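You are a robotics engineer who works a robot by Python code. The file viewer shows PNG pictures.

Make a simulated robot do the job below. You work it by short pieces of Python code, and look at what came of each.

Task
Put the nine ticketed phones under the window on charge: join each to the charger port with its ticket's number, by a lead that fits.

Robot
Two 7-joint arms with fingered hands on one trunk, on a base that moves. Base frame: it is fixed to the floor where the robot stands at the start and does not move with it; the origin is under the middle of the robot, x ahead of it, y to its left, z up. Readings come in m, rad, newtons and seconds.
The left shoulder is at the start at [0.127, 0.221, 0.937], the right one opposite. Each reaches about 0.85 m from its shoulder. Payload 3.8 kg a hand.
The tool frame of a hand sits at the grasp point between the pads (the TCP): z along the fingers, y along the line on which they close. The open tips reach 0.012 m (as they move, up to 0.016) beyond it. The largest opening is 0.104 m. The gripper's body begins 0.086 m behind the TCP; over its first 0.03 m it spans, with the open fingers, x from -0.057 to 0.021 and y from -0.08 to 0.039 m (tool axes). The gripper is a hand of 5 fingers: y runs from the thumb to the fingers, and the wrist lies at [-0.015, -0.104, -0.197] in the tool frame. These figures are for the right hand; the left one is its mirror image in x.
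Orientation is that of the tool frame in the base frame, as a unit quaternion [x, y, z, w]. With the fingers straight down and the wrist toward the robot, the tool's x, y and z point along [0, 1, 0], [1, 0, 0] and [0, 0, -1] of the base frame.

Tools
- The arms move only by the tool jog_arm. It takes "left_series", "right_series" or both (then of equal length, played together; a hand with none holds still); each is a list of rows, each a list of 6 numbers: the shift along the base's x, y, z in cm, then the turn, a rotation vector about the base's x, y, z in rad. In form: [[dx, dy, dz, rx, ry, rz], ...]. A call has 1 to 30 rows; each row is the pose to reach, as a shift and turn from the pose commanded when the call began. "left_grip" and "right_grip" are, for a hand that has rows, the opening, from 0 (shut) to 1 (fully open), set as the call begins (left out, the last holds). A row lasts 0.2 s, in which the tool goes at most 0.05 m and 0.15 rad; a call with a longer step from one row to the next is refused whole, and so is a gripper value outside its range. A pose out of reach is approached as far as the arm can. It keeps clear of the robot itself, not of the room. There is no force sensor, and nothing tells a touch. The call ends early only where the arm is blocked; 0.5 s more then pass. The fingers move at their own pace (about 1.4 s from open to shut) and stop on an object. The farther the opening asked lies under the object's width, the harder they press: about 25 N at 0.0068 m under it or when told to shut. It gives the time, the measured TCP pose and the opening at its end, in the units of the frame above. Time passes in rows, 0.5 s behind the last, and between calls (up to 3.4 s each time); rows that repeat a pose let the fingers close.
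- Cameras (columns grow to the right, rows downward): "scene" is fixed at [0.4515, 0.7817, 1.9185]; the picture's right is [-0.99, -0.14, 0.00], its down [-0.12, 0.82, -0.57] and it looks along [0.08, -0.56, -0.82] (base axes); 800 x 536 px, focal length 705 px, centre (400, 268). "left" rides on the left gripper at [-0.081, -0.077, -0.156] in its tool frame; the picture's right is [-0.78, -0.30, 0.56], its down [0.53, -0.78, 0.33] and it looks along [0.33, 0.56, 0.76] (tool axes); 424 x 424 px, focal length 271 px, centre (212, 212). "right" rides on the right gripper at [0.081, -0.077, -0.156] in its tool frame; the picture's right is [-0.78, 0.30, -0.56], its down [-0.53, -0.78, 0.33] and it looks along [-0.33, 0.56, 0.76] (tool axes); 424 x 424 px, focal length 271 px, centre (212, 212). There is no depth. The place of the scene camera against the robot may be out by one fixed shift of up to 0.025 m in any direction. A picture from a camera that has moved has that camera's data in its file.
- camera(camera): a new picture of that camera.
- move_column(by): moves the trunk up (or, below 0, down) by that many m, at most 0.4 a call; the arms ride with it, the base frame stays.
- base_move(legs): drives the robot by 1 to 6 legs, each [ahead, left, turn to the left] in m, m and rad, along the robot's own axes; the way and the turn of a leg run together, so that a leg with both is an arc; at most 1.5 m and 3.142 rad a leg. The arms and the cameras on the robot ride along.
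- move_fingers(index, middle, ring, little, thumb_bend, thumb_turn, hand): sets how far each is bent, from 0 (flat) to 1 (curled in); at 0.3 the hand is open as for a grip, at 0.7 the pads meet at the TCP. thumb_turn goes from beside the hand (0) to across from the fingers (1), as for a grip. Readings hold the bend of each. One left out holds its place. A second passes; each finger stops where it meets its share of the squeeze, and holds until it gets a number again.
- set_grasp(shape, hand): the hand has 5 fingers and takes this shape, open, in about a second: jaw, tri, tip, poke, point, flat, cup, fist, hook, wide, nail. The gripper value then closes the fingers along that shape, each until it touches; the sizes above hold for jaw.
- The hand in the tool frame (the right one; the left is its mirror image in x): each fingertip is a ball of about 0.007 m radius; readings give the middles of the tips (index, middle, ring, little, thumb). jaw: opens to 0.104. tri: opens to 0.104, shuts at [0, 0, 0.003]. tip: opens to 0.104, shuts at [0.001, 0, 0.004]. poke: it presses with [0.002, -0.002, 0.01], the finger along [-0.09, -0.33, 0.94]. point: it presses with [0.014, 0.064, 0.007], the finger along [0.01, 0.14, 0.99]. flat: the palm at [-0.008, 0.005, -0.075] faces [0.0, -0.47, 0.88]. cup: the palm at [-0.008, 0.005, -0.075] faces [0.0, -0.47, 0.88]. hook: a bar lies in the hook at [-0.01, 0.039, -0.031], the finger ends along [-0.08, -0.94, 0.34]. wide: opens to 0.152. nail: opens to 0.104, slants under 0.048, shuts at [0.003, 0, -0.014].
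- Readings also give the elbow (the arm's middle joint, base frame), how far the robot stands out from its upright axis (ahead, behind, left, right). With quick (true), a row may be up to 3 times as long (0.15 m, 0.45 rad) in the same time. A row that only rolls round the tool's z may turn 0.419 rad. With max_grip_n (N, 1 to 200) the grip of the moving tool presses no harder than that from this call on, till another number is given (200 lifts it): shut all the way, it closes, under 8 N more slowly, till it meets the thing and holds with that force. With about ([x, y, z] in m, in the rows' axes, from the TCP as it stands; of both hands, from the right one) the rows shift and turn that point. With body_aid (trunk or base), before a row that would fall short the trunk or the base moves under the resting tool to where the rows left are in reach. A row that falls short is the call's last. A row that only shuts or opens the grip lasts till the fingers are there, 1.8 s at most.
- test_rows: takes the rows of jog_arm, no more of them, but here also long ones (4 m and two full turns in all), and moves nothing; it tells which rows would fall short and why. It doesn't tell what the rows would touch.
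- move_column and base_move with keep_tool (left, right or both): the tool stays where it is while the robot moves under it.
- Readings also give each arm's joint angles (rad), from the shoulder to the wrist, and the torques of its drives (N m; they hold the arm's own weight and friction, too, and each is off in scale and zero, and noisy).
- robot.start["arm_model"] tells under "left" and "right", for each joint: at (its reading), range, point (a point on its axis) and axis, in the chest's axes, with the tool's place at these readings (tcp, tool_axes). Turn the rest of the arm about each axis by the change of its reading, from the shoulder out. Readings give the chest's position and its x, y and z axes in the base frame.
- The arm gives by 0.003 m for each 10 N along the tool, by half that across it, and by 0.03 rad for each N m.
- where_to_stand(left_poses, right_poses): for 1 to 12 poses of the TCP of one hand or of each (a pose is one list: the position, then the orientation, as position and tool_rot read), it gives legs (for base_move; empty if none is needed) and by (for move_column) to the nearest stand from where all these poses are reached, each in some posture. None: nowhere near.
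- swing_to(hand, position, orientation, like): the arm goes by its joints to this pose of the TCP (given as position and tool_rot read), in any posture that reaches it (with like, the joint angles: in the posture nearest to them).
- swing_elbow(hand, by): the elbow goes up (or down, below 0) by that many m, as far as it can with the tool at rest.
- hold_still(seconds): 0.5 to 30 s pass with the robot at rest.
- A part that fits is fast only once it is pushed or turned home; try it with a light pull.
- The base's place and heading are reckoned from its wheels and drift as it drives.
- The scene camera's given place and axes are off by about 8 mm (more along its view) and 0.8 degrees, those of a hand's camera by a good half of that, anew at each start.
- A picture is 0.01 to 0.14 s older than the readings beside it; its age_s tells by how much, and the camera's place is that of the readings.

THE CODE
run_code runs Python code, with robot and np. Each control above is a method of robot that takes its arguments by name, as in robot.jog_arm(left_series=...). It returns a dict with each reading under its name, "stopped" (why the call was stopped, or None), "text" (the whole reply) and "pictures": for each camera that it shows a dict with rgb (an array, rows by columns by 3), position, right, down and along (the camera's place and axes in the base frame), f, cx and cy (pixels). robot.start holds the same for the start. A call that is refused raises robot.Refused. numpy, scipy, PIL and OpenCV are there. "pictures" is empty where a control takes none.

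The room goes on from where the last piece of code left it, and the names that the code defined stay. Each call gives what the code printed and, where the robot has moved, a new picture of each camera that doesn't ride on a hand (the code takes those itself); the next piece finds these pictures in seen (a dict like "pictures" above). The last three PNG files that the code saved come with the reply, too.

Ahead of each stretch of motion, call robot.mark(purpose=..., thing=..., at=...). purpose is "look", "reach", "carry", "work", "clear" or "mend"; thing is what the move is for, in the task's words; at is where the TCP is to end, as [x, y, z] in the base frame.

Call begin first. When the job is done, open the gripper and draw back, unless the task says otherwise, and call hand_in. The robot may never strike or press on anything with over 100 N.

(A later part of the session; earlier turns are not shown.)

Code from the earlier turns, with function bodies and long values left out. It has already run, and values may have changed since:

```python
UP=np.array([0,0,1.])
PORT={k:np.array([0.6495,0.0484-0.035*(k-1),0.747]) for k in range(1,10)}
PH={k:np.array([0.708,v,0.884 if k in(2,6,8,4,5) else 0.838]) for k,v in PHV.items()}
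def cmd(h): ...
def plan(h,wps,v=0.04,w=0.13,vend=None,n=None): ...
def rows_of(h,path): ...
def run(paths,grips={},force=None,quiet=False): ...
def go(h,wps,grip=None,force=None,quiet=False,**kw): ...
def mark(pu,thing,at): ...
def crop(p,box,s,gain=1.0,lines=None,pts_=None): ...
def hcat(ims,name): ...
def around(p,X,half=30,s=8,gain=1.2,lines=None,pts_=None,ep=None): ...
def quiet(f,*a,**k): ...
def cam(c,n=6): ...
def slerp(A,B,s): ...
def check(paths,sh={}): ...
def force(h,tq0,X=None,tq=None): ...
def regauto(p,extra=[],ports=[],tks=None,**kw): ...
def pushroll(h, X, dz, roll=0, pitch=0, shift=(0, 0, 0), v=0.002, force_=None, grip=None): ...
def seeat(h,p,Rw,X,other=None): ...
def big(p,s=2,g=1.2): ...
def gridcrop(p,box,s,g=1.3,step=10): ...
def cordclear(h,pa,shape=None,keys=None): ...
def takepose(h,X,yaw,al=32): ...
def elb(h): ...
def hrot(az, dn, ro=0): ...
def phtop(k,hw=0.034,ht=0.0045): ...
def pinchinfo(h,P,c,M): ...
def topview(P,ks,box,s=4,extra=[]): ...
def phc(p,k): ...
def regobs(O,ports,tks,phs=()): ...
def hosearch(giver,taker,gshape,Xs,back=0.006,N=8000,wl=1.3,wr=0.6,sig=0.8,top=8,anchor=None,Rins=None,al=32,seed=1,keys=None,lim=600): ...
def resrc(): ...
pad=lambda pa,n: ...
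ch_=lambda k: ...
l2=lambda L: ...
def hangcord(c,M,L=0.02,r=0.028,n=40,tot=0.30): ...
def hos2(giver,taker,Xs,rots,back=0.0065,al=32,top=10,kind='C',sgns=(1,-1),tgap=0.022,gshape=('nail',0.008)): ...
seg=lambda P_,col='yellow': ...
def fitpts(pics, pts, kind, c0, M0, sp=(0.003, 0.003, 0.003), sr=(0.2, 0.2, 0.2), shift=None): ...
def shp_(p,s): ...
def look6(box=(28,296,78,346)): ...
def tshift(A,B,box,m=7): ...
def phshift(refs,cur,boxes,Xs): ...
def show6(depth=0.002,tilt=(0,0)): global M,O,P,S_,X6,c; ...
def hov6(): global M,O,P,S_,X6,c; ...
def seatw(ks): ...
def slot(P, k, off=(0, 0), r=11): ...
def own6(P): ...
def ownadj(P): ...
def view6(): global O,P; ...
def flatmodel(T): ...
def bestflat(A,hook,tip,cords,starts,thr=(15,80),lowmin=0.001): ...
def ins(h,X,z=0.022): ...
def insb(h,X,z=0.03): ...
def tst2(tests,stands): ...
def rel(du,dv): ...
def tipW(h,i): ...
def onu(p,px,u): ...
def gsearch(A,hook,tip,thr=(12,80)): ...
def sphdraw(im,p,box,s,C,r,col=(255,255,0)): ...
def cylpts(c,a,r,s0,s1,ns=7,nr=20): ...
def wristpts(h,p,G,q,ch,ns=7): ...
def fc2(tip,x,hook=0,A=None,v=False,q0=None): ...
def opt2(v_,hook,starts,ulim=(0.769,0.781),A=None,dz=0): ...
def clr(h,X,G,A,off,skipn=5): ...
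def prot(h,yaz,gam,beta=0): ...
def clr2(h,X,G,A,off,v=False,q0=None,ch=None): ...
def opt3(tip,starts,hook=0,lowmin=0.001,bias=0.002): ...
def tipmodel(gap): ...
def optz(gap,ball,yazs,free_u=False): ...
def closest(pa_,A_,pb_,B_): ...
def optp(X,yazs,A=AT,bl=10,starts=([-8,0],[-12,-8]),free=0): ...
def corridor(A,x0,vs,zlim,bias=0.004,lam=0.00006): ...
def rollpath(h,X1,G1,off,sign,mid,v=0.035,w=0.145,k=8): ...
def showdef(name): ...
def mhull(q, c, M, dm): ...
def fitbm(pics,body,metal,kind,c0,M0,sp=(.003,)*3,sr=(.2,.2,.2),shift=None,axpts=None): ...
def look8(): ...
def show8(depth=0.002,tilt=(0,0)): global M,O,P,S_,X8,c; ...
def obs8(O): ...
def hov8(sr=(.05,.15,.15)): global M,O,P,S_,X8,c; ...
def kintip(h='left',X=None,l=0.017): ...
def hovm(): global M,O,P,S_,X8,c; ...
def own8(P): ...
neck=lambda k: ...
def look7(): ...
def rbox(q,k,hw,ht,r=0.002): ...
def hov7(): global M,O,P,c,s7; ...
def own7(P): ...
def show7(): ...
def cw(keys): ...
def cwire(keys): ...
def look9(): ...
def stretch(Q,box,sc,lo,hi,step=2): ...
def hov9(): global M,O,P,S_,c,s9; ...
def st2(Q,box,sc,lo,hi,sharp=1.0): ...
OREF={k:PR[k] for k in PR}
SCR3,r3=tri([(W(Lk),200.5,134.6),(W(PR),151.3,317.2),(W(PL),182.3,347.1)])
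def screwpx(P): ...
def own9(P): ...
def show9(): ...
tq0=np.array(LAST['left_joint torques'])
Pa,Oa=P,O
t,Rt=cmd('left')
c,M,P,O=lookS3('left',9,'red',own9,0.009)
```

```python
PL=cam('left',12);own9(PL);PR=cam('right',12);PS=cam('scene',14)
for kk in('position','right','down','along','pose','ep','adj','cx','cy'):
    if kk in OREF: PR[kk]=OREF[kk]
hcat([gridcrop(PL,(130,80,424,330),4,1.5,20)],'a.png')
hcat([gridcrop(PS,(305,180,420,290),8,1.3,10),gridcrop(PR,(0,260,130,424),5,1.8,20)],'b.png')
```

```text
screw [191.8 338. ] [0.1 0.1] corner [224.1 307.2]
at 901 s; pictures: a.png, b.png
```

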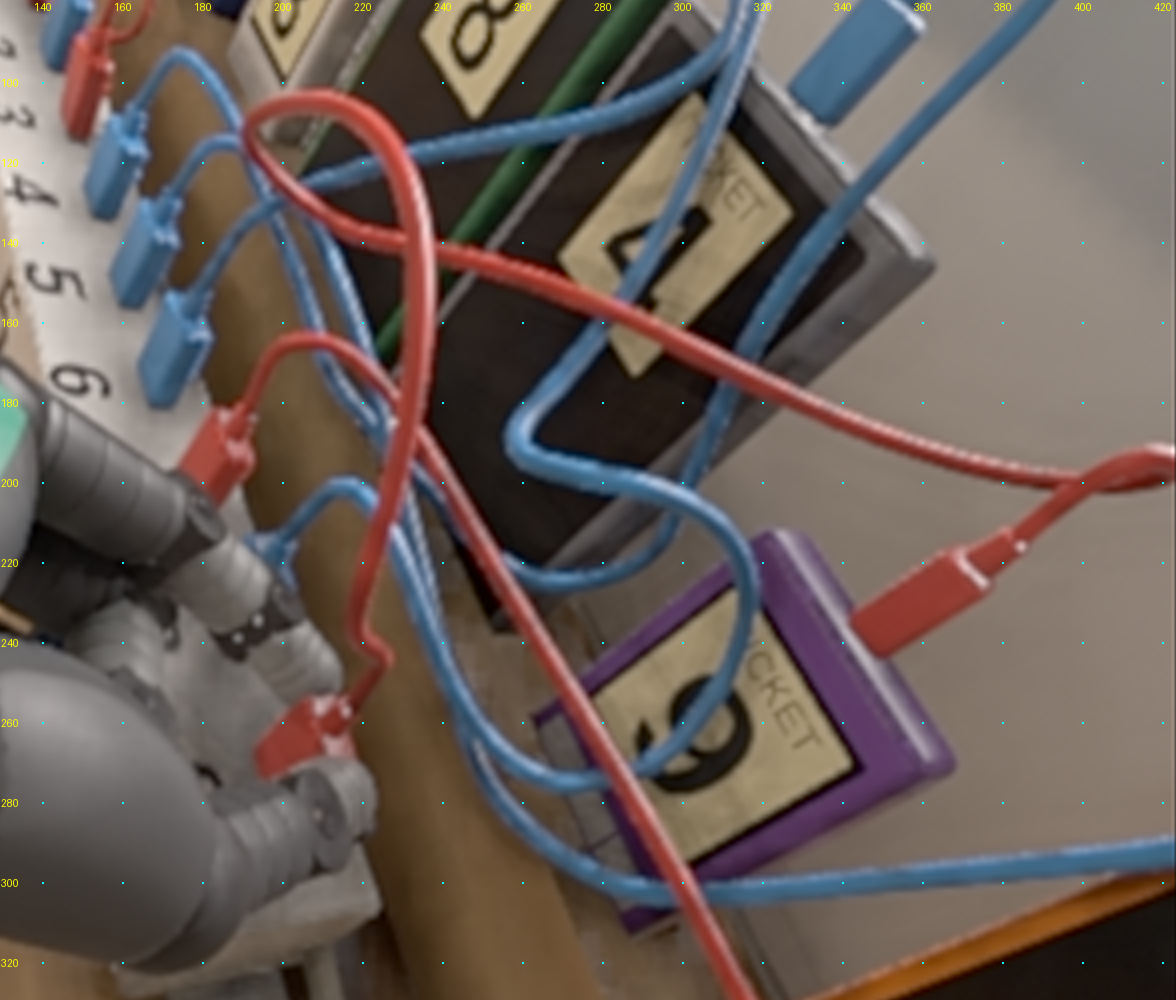

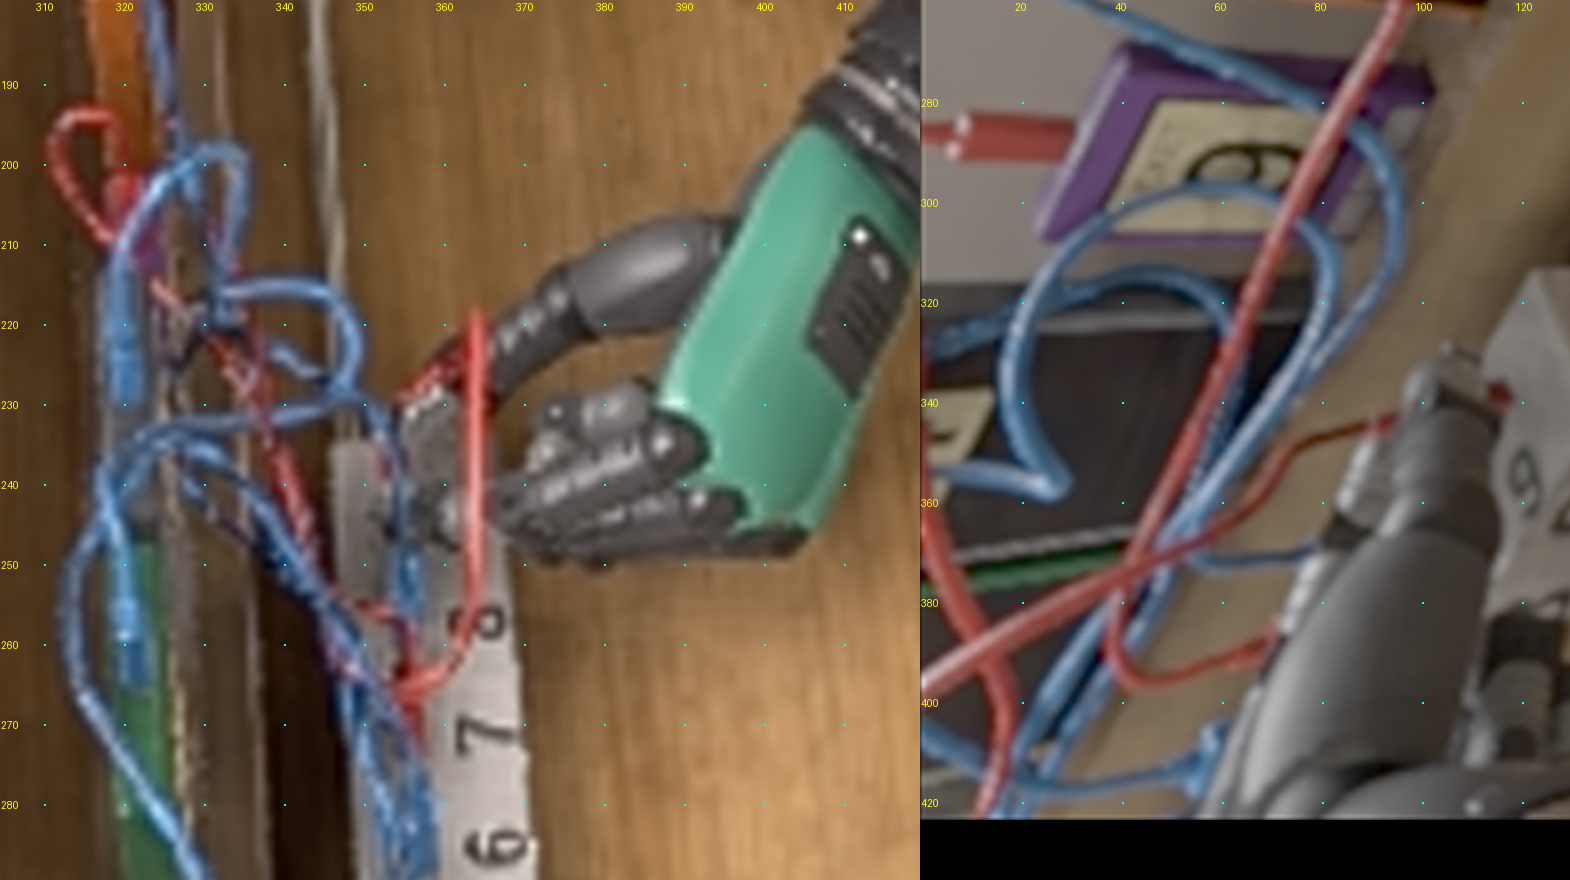

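```python
t,Rt=cmd('left');zl=Rt.apply([0,0,1]);tset=t+np.array([0,-0.0003,-0.0068])
GLe=takepose('left',(0,0,0),-22,28)[1];pLe=np.array([0.47,-0.06,0.92]);GRe=takepose('right',(0,0,0),35,26)[1];pRe=np.array([0.485,-0.40,0.92])
paL1=[(tset,Rt)]*2+plan('left',[(tset-zl*0.03,Rt),(tset-zl*0.085+np.array([0,0.012,0]),slerp(Rt,GLe,0.15))],v=0.018)[1:]
paL2=paL1+[(paL1[-1][0]+(pLe-paL1[-1][0])*s,slerp(paL1[-1][1],GLe,s)) for s in np.linspace(0,1,10)[1:]]
r0,Gr0=cmd('right');paR=plan('right',[(np.array([0.52,-0.425,0.86]),slerp(Gr0,GRe,0.5)),(pRe,GRe)],v=0.022)
check({'left':paL2,'right':paR},{'left':('tip',0.021),'right':('tip',0.104)});cordclear('left',paL2,('tip',0.021));check({'left':paL2[len(paL1):],'right':paR[-1:]},{'left':('tip',0.104),'right':('tip',0.104)})
n=max(len(paL2),len(paR));print(robot.test_rows(left_series=rows_of('left',pad(paL2,n)),right_series=rows_of('right',pad(paR,n)))['text'][:60],len(paL1),len(paR))
for k in(1,5,9): seeat('left',pLe,GLe,PORT[k]);seeat('right',pRe,GRe,PORT[k])
for k in(2,7): seeat('left',pLe,GLe,PH[k]);seeat('right',pRe,GRe,PH[k])
```

```text
left n 16 err 0.0000 margin 0.05 |j6| 1.72 body ((0.0019, 7, 'charger'), 0) fingers ((0.0075, 0, 'charger'), 0) q [ 2.62  0.9  -1.88  2.47 -2.34  1.72 -0.06]
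right n 16 err 0.0000 margin 0.00 |j6| 0.73 body ((0.0438, 8, 'table'), 0) fingers ((0.0549, 0, 'table'), 0) q [ 1.97  1.38 -1.29  2.51 -2.53  1.31 -0.55]
between (0.0073, 1)
cords left (0.0059, 0, 1, [0.647, -0.197, 0.775])
left n 9 err 0.0000 margin 0.04 |j6| 1.72 body ((0.0607, 8, 'table'), 0) fingers ((0.0754, 0, 'charger'), 0) q [ 2.6   0.91 -1.87  2.47 -2.35  1.72 -0.07]
right n 9 err 0.0000 margin 0.00 |j6| 1.27 body ((0.1668, 8, 'table'), 0) fingers ((0.1865, 0, 'ph7'), 0) q [ 2.07  1.38 -1.39  2.51 -2.52  1.3  -0.54]
between (0.0516, 0)
every row is in reach
left fingertips at the last pose, as n 7 8
cam [ 0.3483 -0.0939  1.0655] D 0.46 px [204. 223.] own los -0.002 
cam [ 0.3547 -0.3972  1.0619] D 0.62 px [-42. 503.] own los 0.075 
cam [ 0.3483 -0.0939  1.0655] D 0.43 px [258. 292.] own los 0.017 
cam [ 0.3547 -0.3972  1.0619] D 0.53 px [ 45. 419.] own los 0.064 
cam [ 0.3483 -0.0939  1.0655] D 0.46 px [325. 378.] own los 0.049 
cam [ 0.3547 -0.3972  1.0619] D 0.46 px [123. 343.] own los 0.040 
cam [ 0.3483 -0.0939  1.0655] D 0.52 px [195.  86.] own los 0.048 
cam [ 0.3547 -0.3972  1.0619] D 0.75 px [-319.  591.] own los 0.094 
cam [ 0.3483 -0.0939  1.0655] D 0.53 px [535. 487.] own los 0.083 
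cam [ 0.3547 -0.3972  1.0619] D 0.42 px [169. 203.] own los 0.037
at 901 s; pictures: scene
```

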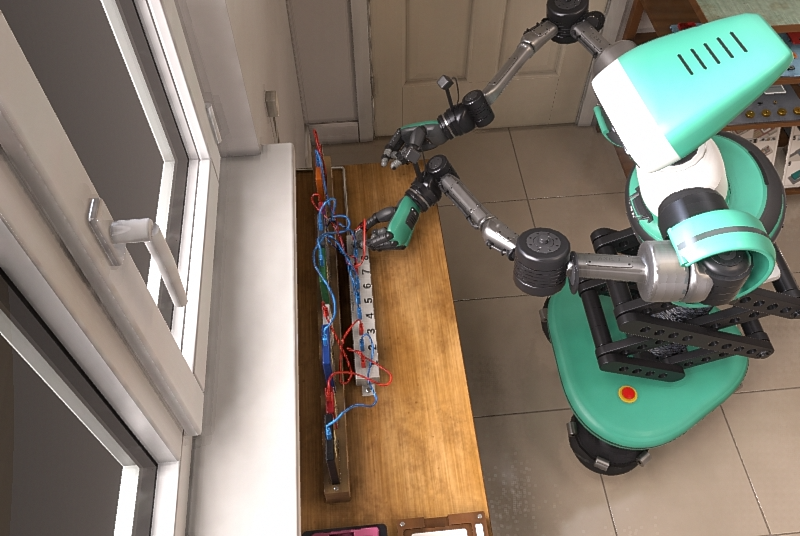

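```python
pLe=np.array([0.49,-0.07,0.91]);pRe=np.array([0.51,-0.43,0.91])
paR1=plan('right',[(np.array([0.54,-0.43,0.83]),slerp(Gr0,GRe,0.25))],v=0.012)
check({'left':paL1,'right':paR1},{'left':('tip',0.021),'right':('tip',0.016)})
n=max(len(paL1),len(paR1));tx=robot.test_rows(left_series=rows_of('left',pad(paL1,n)),right_series=rows_of('right',pad(paR1,n)))['text'];print(tx[:40])
if tx.startswith('every'):
    mark('clear','wide plug in port 9',paL1[-1][0])
    go('left',[(tset,Rt)],v=0.004);print(force('left',tq0,PORT[9]));c,M,P,O=lookS3('left',9,'red',own9,0.009)
    run({'left':paL1,'right':paR1},{'left':0.2});INP=list(range(1,10))
    PL=cam('left',20);PR=cam('right',20)
    hcat([big(PL,2,1.4),big(PR,2,1.4)],'b.png')
```

```text
left n 7 err 0.0000 margin 0.19 |j6| 1.73 body ((0.0019, 7, 'charger'), 0) fingers ((0.0075, 0, 'charger'), 0) q [ 2.34 -0.02 -2.06  1.61 -2.22  1.81  0.39]
right n 7 err 0.0000 margin 0.17 |j6| 0.72 body ((0.0389, 8, 'table'), 0) fingers ((0.0667, 0, 'table'), 0) q [ 1.89  1.44 -1.53  2.28 -2.61  0.81 -0.34]
between (0.037, 0)
every row is in reach
left fingertips at
left at [ 0.6429 -0.2341  0.7689] off mm [ 1.  -1.5  2.1] mrad [-0. -4. -1.] gap 0.0135 idx [-0.0032  0.0119  0.0029] thb [-0.0008 -0.0124  0.0017] q [ 1.96 -0.1  -1.82  1.13 -2.65  1.77  0.1 ] tq [14.38 -0.36  6.03 -1.4  -0.59  0.18 -0.17]
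(array([ 0.1, -0.3,  0.4]), array([ 0.08,  0.19,  0.07,  0.1 , -0.02, -0.01, -0.06]))
screw [191.8 337.5] [-0. -0.] corner [224.4 306.3]
depth 8.2 top->+v -1.1 top->wall 3.0 yaw 0.1 lat [-0.1 -0.1] [11, 38]
in hand [0.005 0.001 0.007]
left at [ 0.5643 -0.2155  0.8021] off mm [-0.2  1.6  0.3] mrad [ 1. -2.  1.] gap 0.0213 idx [-0.0007  0.018   0.0045] thb [-0.001  -0.0182  0.003 ] q [ 2.15  0.06 -1.88  1.61 -2.46  1.93  0.26] tq [15.24  1.25  7.4  -1.78 -1.13  0.75 -0.08]
right at [ 0.541  -0.4282  0.83  ] off mm [1.  1.8 0. ] mrad [3. 3. 1.] gap 0.0152 idx [0.0003 0.0152 0.0036] thb [ 0.0003 -0.0165  0.0029] q [ 2.21  1.43 -1.86  2.27 -2.62  0.79 -0.29] tq [ 8.02 -3.18  7.87  1.27 -0.52 -0.2  -0.06]
at 904 s; pictures: scene, a.png, b.png
```

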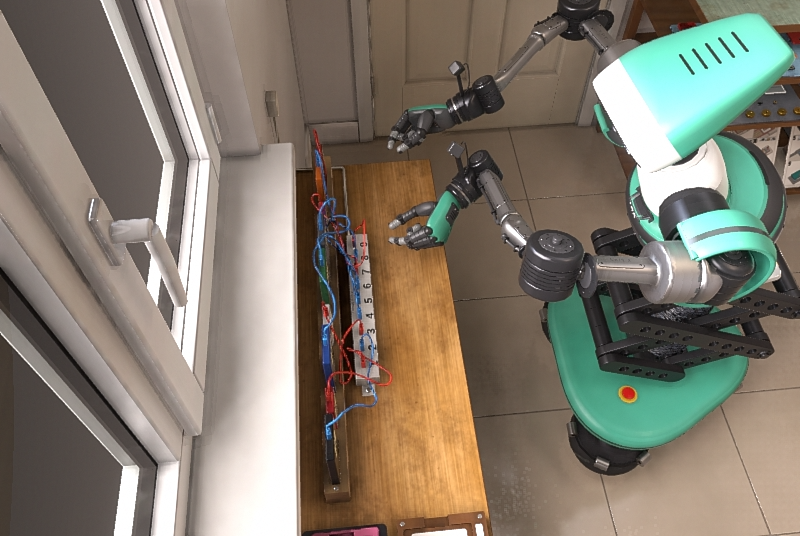

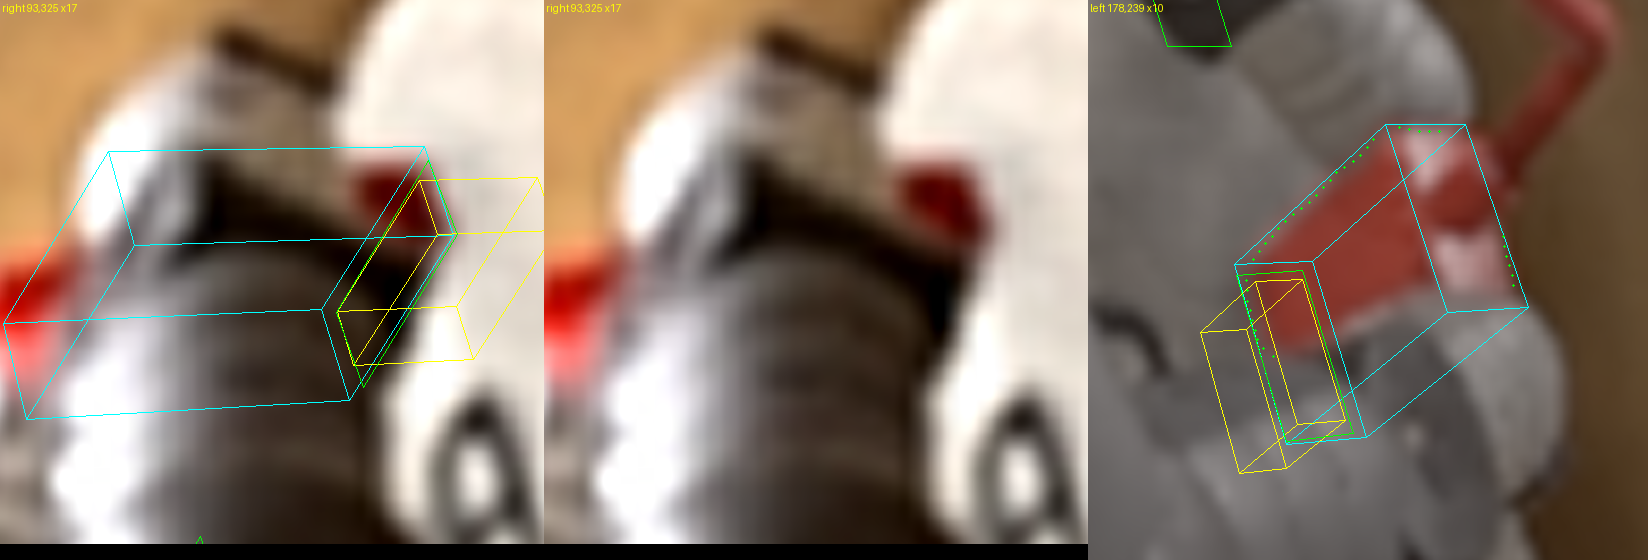

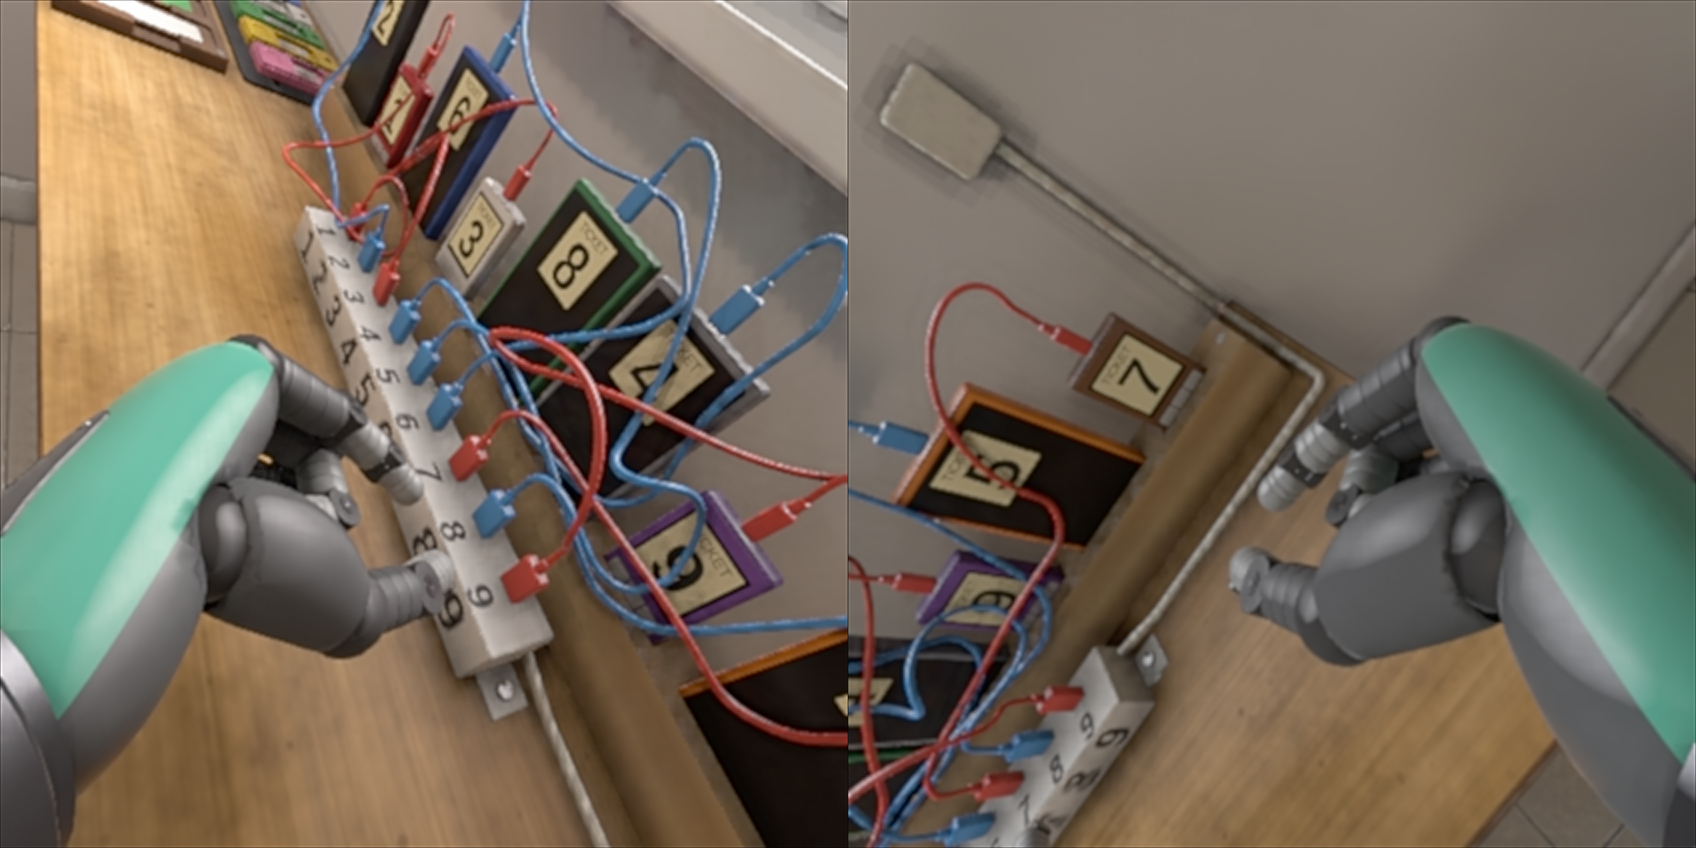

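```python
PL=cam('left',30);PR=cam('right',30)
PL.pop('adj',None);regauto(PL,extra=[(SCR3,screwpx(PL))],tks=[8,3,4,6,9]);regauto(PR,tks=[7,5])
ex=seatw(list(range(1,10)))
hcat([crop(PL,(160,90,290,320),4,1.6),crop(PL,(160,90,290,320),4,1.6,ex),crop(PR,(40,325,135,424),8,1.9,ex)],'a.png')
hcat([around(PL,PORT[k]+UP*0.008,16,12,1.6,ex) for k in(6,7,8,9)],'b.png')
hcat([around(PL,PH[k]+UP*0.006,16,9,1.6) for k in(1,6,3,8,4,9)],'c.png')
```

```text
tickets [8, 3, 4]
reg left [ 0.9 -0.6  4.1  1.5 -0.  -1.5] res px [ 0.5 -1.3 -0.1  0.1 -0.4 -0.2  0.1  0.3]
tickets [7, 5]
reg right [-0.6  0.2 -0.1 -0.3 -0.8  0.2] res px [-0.   0.2 -0.1 -0.1]
at 904 s; pictures: a.png, b.png, c.png
```

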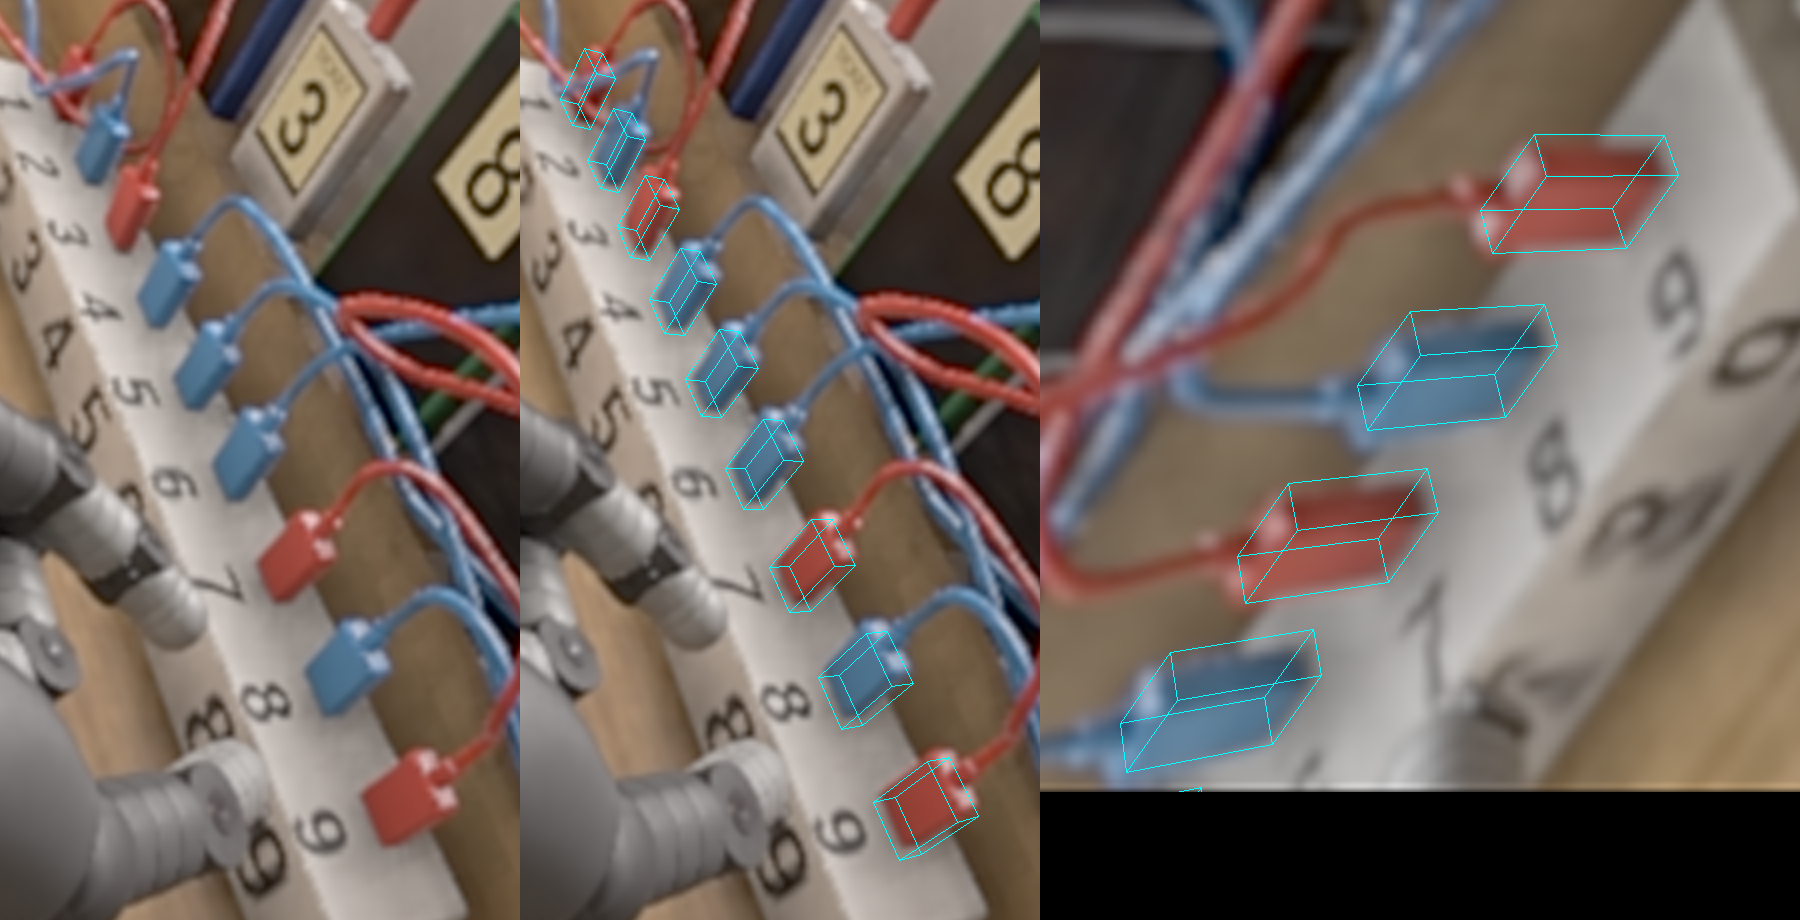

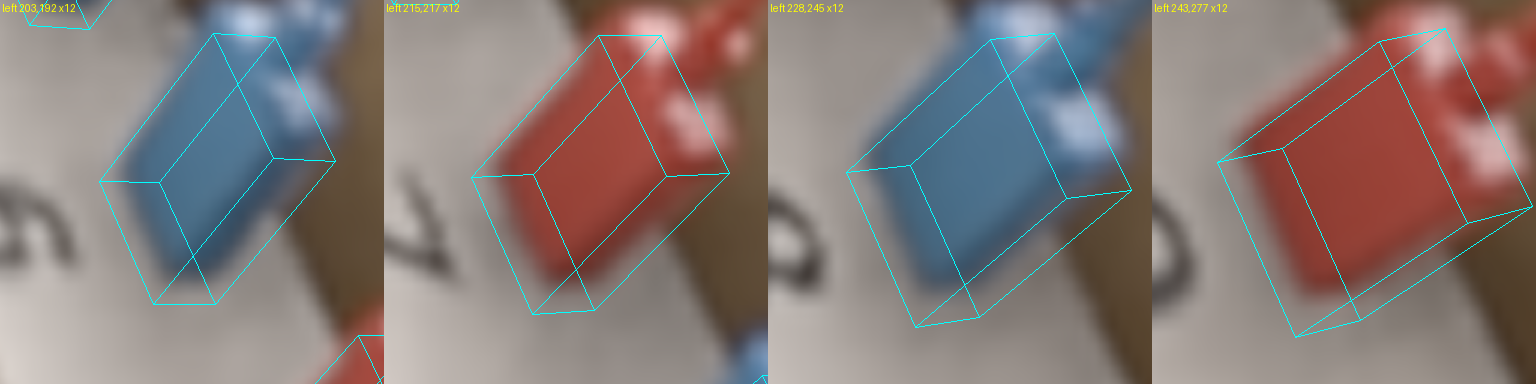

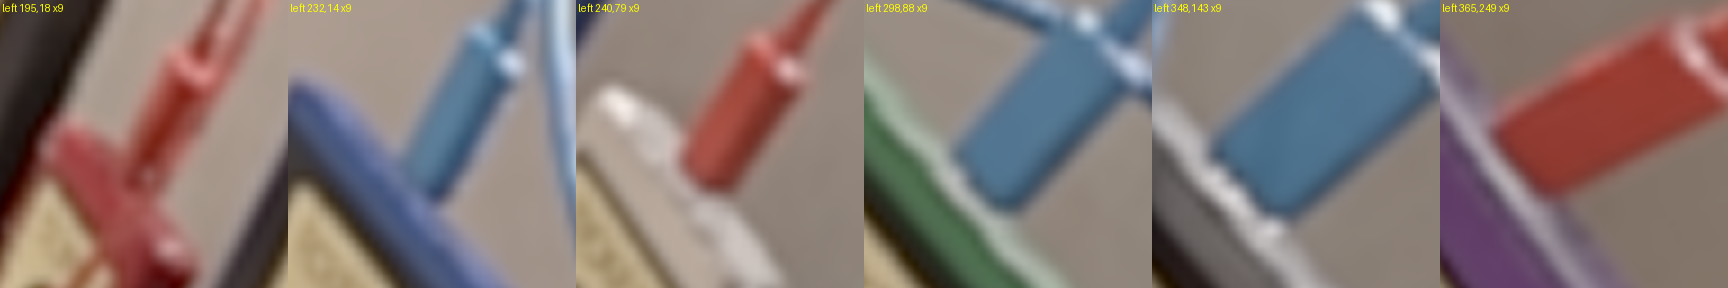

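```python
paL=plan('left',[(pLe,GLe)],v=0.025);paR=plan('right',[(pRe,GRe)],v=0.018)
check({'left':paL,'right':paR},{'left':('tip',0.104),'right':('tip',0.104)});cordclear('left',paL,('tip',0.104))
n=max(len(paL),len(paR));tx=robot.test_rows(left_series=rows_of('left',pad(paL,n)),right_series=rows_of('right',pad(paR,n)))['text'];print(tx[:40],n)
if tx.startswith('every'):
    mark('clear','hands clear of the phones, leads and charger',pLe)
    run({'left':paL,'right':paR},{'left':1.0,'right':1.0},force=200)
    PL=cam('left',20);PR=cam('right',20);PS=cam('scene',16)
    hcat([big(PL,2,1.4),big(PR,2,1.4)],'a.png')
```

```text
left n 9 err 0.0000 margin 0.12 |j6| 1.69 body ((0.0542, 8, 'table'), 0) fingers ((0.0673, 0, 'charger'), 0) q [ 2.58  0.84 -1.9   2.39 -2.38  1.69 -0.05]
right n 9 err 0.0000 margin 0.09 |j6| 0.83 body ((0.0781, 8, 'table'), 0) fingers ((0.0929, 0, 'table'), 0) q [ 2.01  1.43 -1.4   2.42 -2.55  1.17 -0.59]
between (0.0924, 0)
cords left (0.0712, 0, 0, [0.648, -0.162, 0.795])
every row is in reach
left fingertips at 9
left at [ 0.4904 -0.07    0.9119] off mm [0.4 0.  1.9] mrad [-2.  0.  0.] gap 0.0984 idx [0.0008 0.0575 0.0021] thb [-0.0005 -0.0596  0.0007] q [ 2.58  0.83 -1.92  2.39 -2.38  1.68 -0.04] tq [10.49 -1.9   6.99 -3.4  -1.22  0.34 -0.05]
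right at [ 0.5117 -0.4284  0.9101] off mm [1.7 1.6 0.1] mrad [-1. -1.  0.] gap 0.1041 idx [-0.0004  0.058   0.0017] thb [ 0.0005 -0.0598  0.002 ] q [ 2.35  1.42 -1.75  2.42 -2.56  1.14 -0.55] tq [ 7.36 -3.47  7.27  0.05 -0.78 -0.12 -0.03]
at 906 s; pictures: scene, a.png
```

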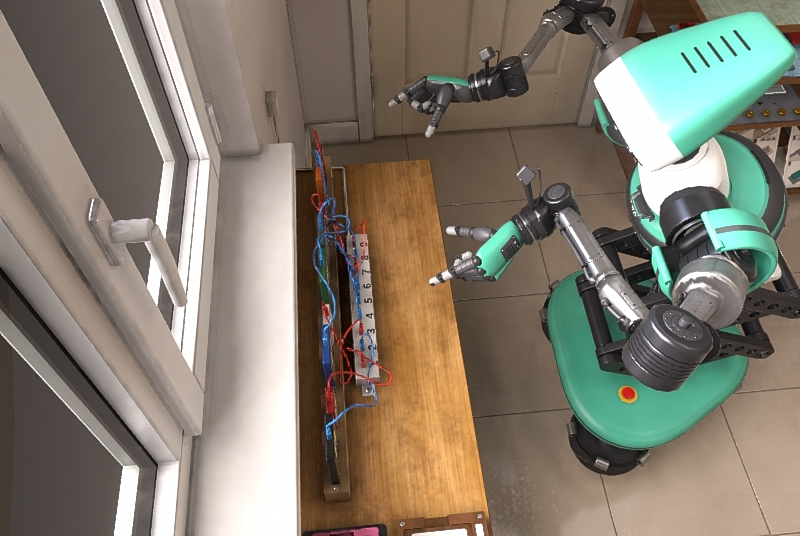

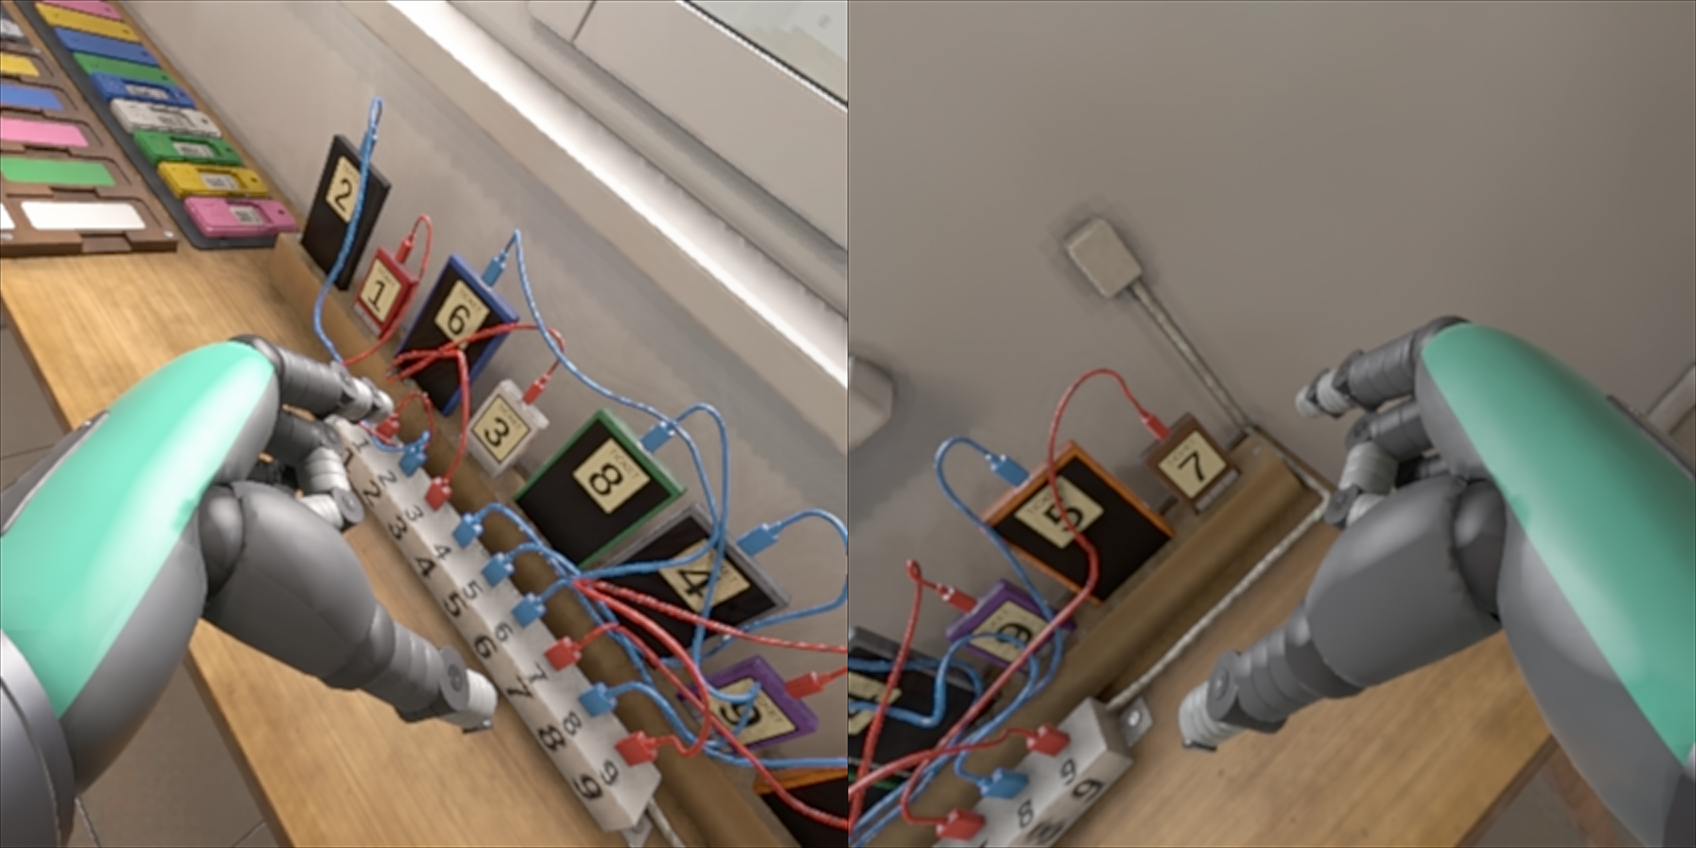

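```python
S0=robot.start['pictures']['scene']
from PIL import Image
def im_(a,box,sc): 
    return Image.fromarray(np.clip(np.asarray(a,float),0,255).astype(np.uint8)).crop(box).resize(((box[2]-box[0])*sc,(box[3]-box[1])*sc),Image.BICUBIC)
hcat([im_(S0['rgb'],(240,70,510,536),2),im_(PS['rgb'],(240,70,510,536),2)],'a.png')
PL=cam('left',30);PR=cam('right',30);PS=cam('scene',30);quiet(regauto,PL,tks=[8,3,6,1,2]);quiet(regauto,PR,tks=[7,5])
hcat([around(PL,PH[k]+UP*0.006,14,10,1.6) for k in(2,1,6,3)]+[around(PR,PH[k]+UP*0.006,16,9,1.8) for k in(5,7)],'b.png')
hcat([crop(PL,(170,185,250,290),7,1.5),crop(PL,(170,185,250,290),7,1.5,seatw([1,2,3,4])),crop(PS,(315,300,400,460),5,1.3)],'c.png')
```

```text
at 906 s; pictures: a.png, b.png, c.png
```

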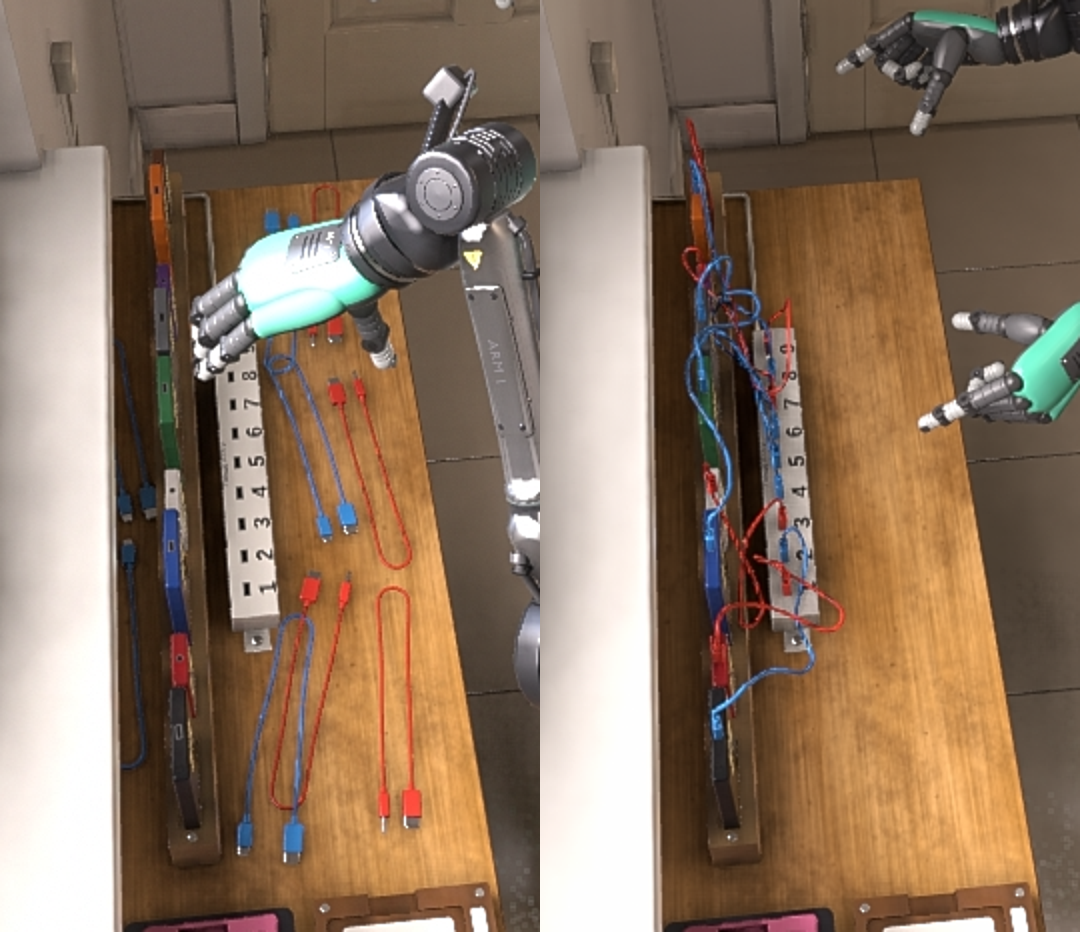

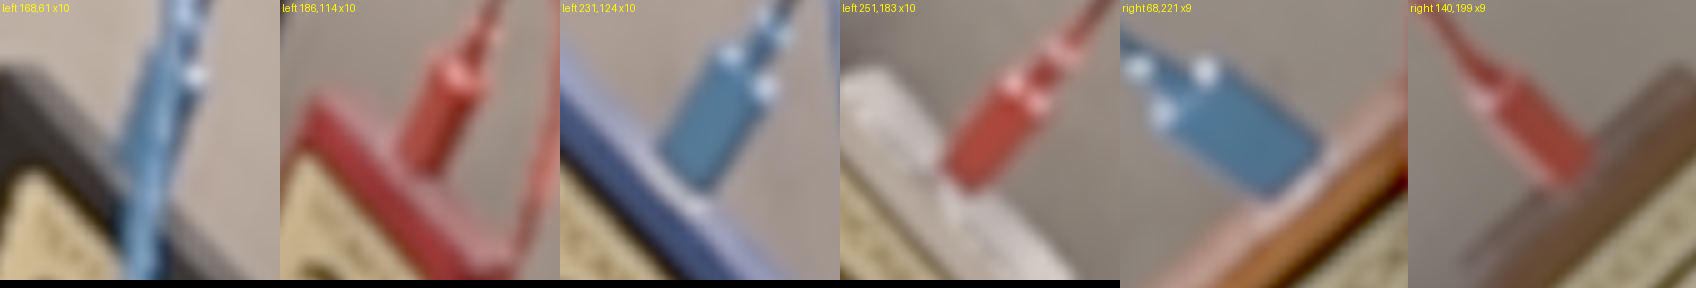

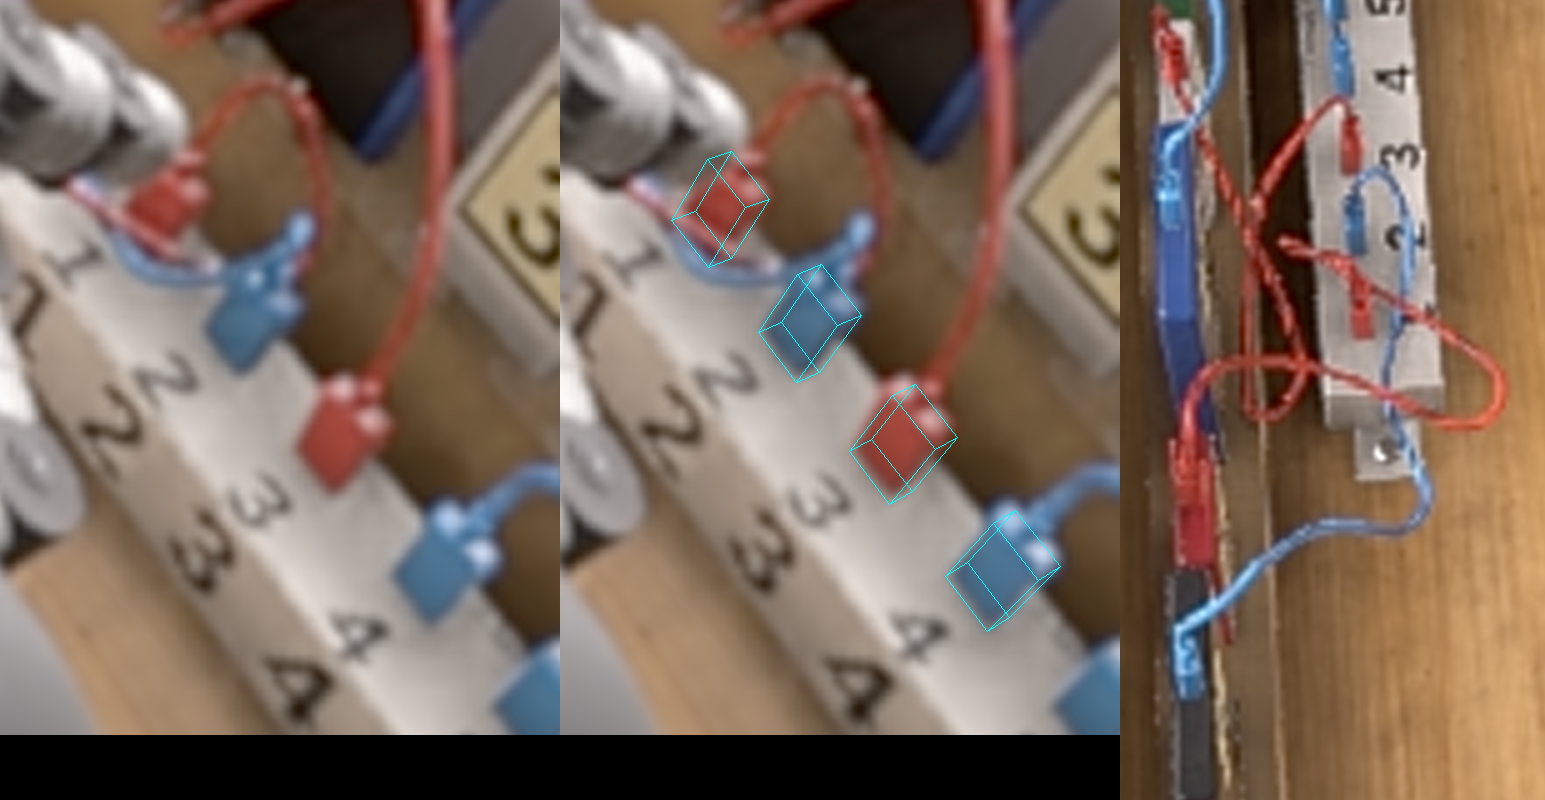

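Request:
hand_in()

```text
Handed in.
```

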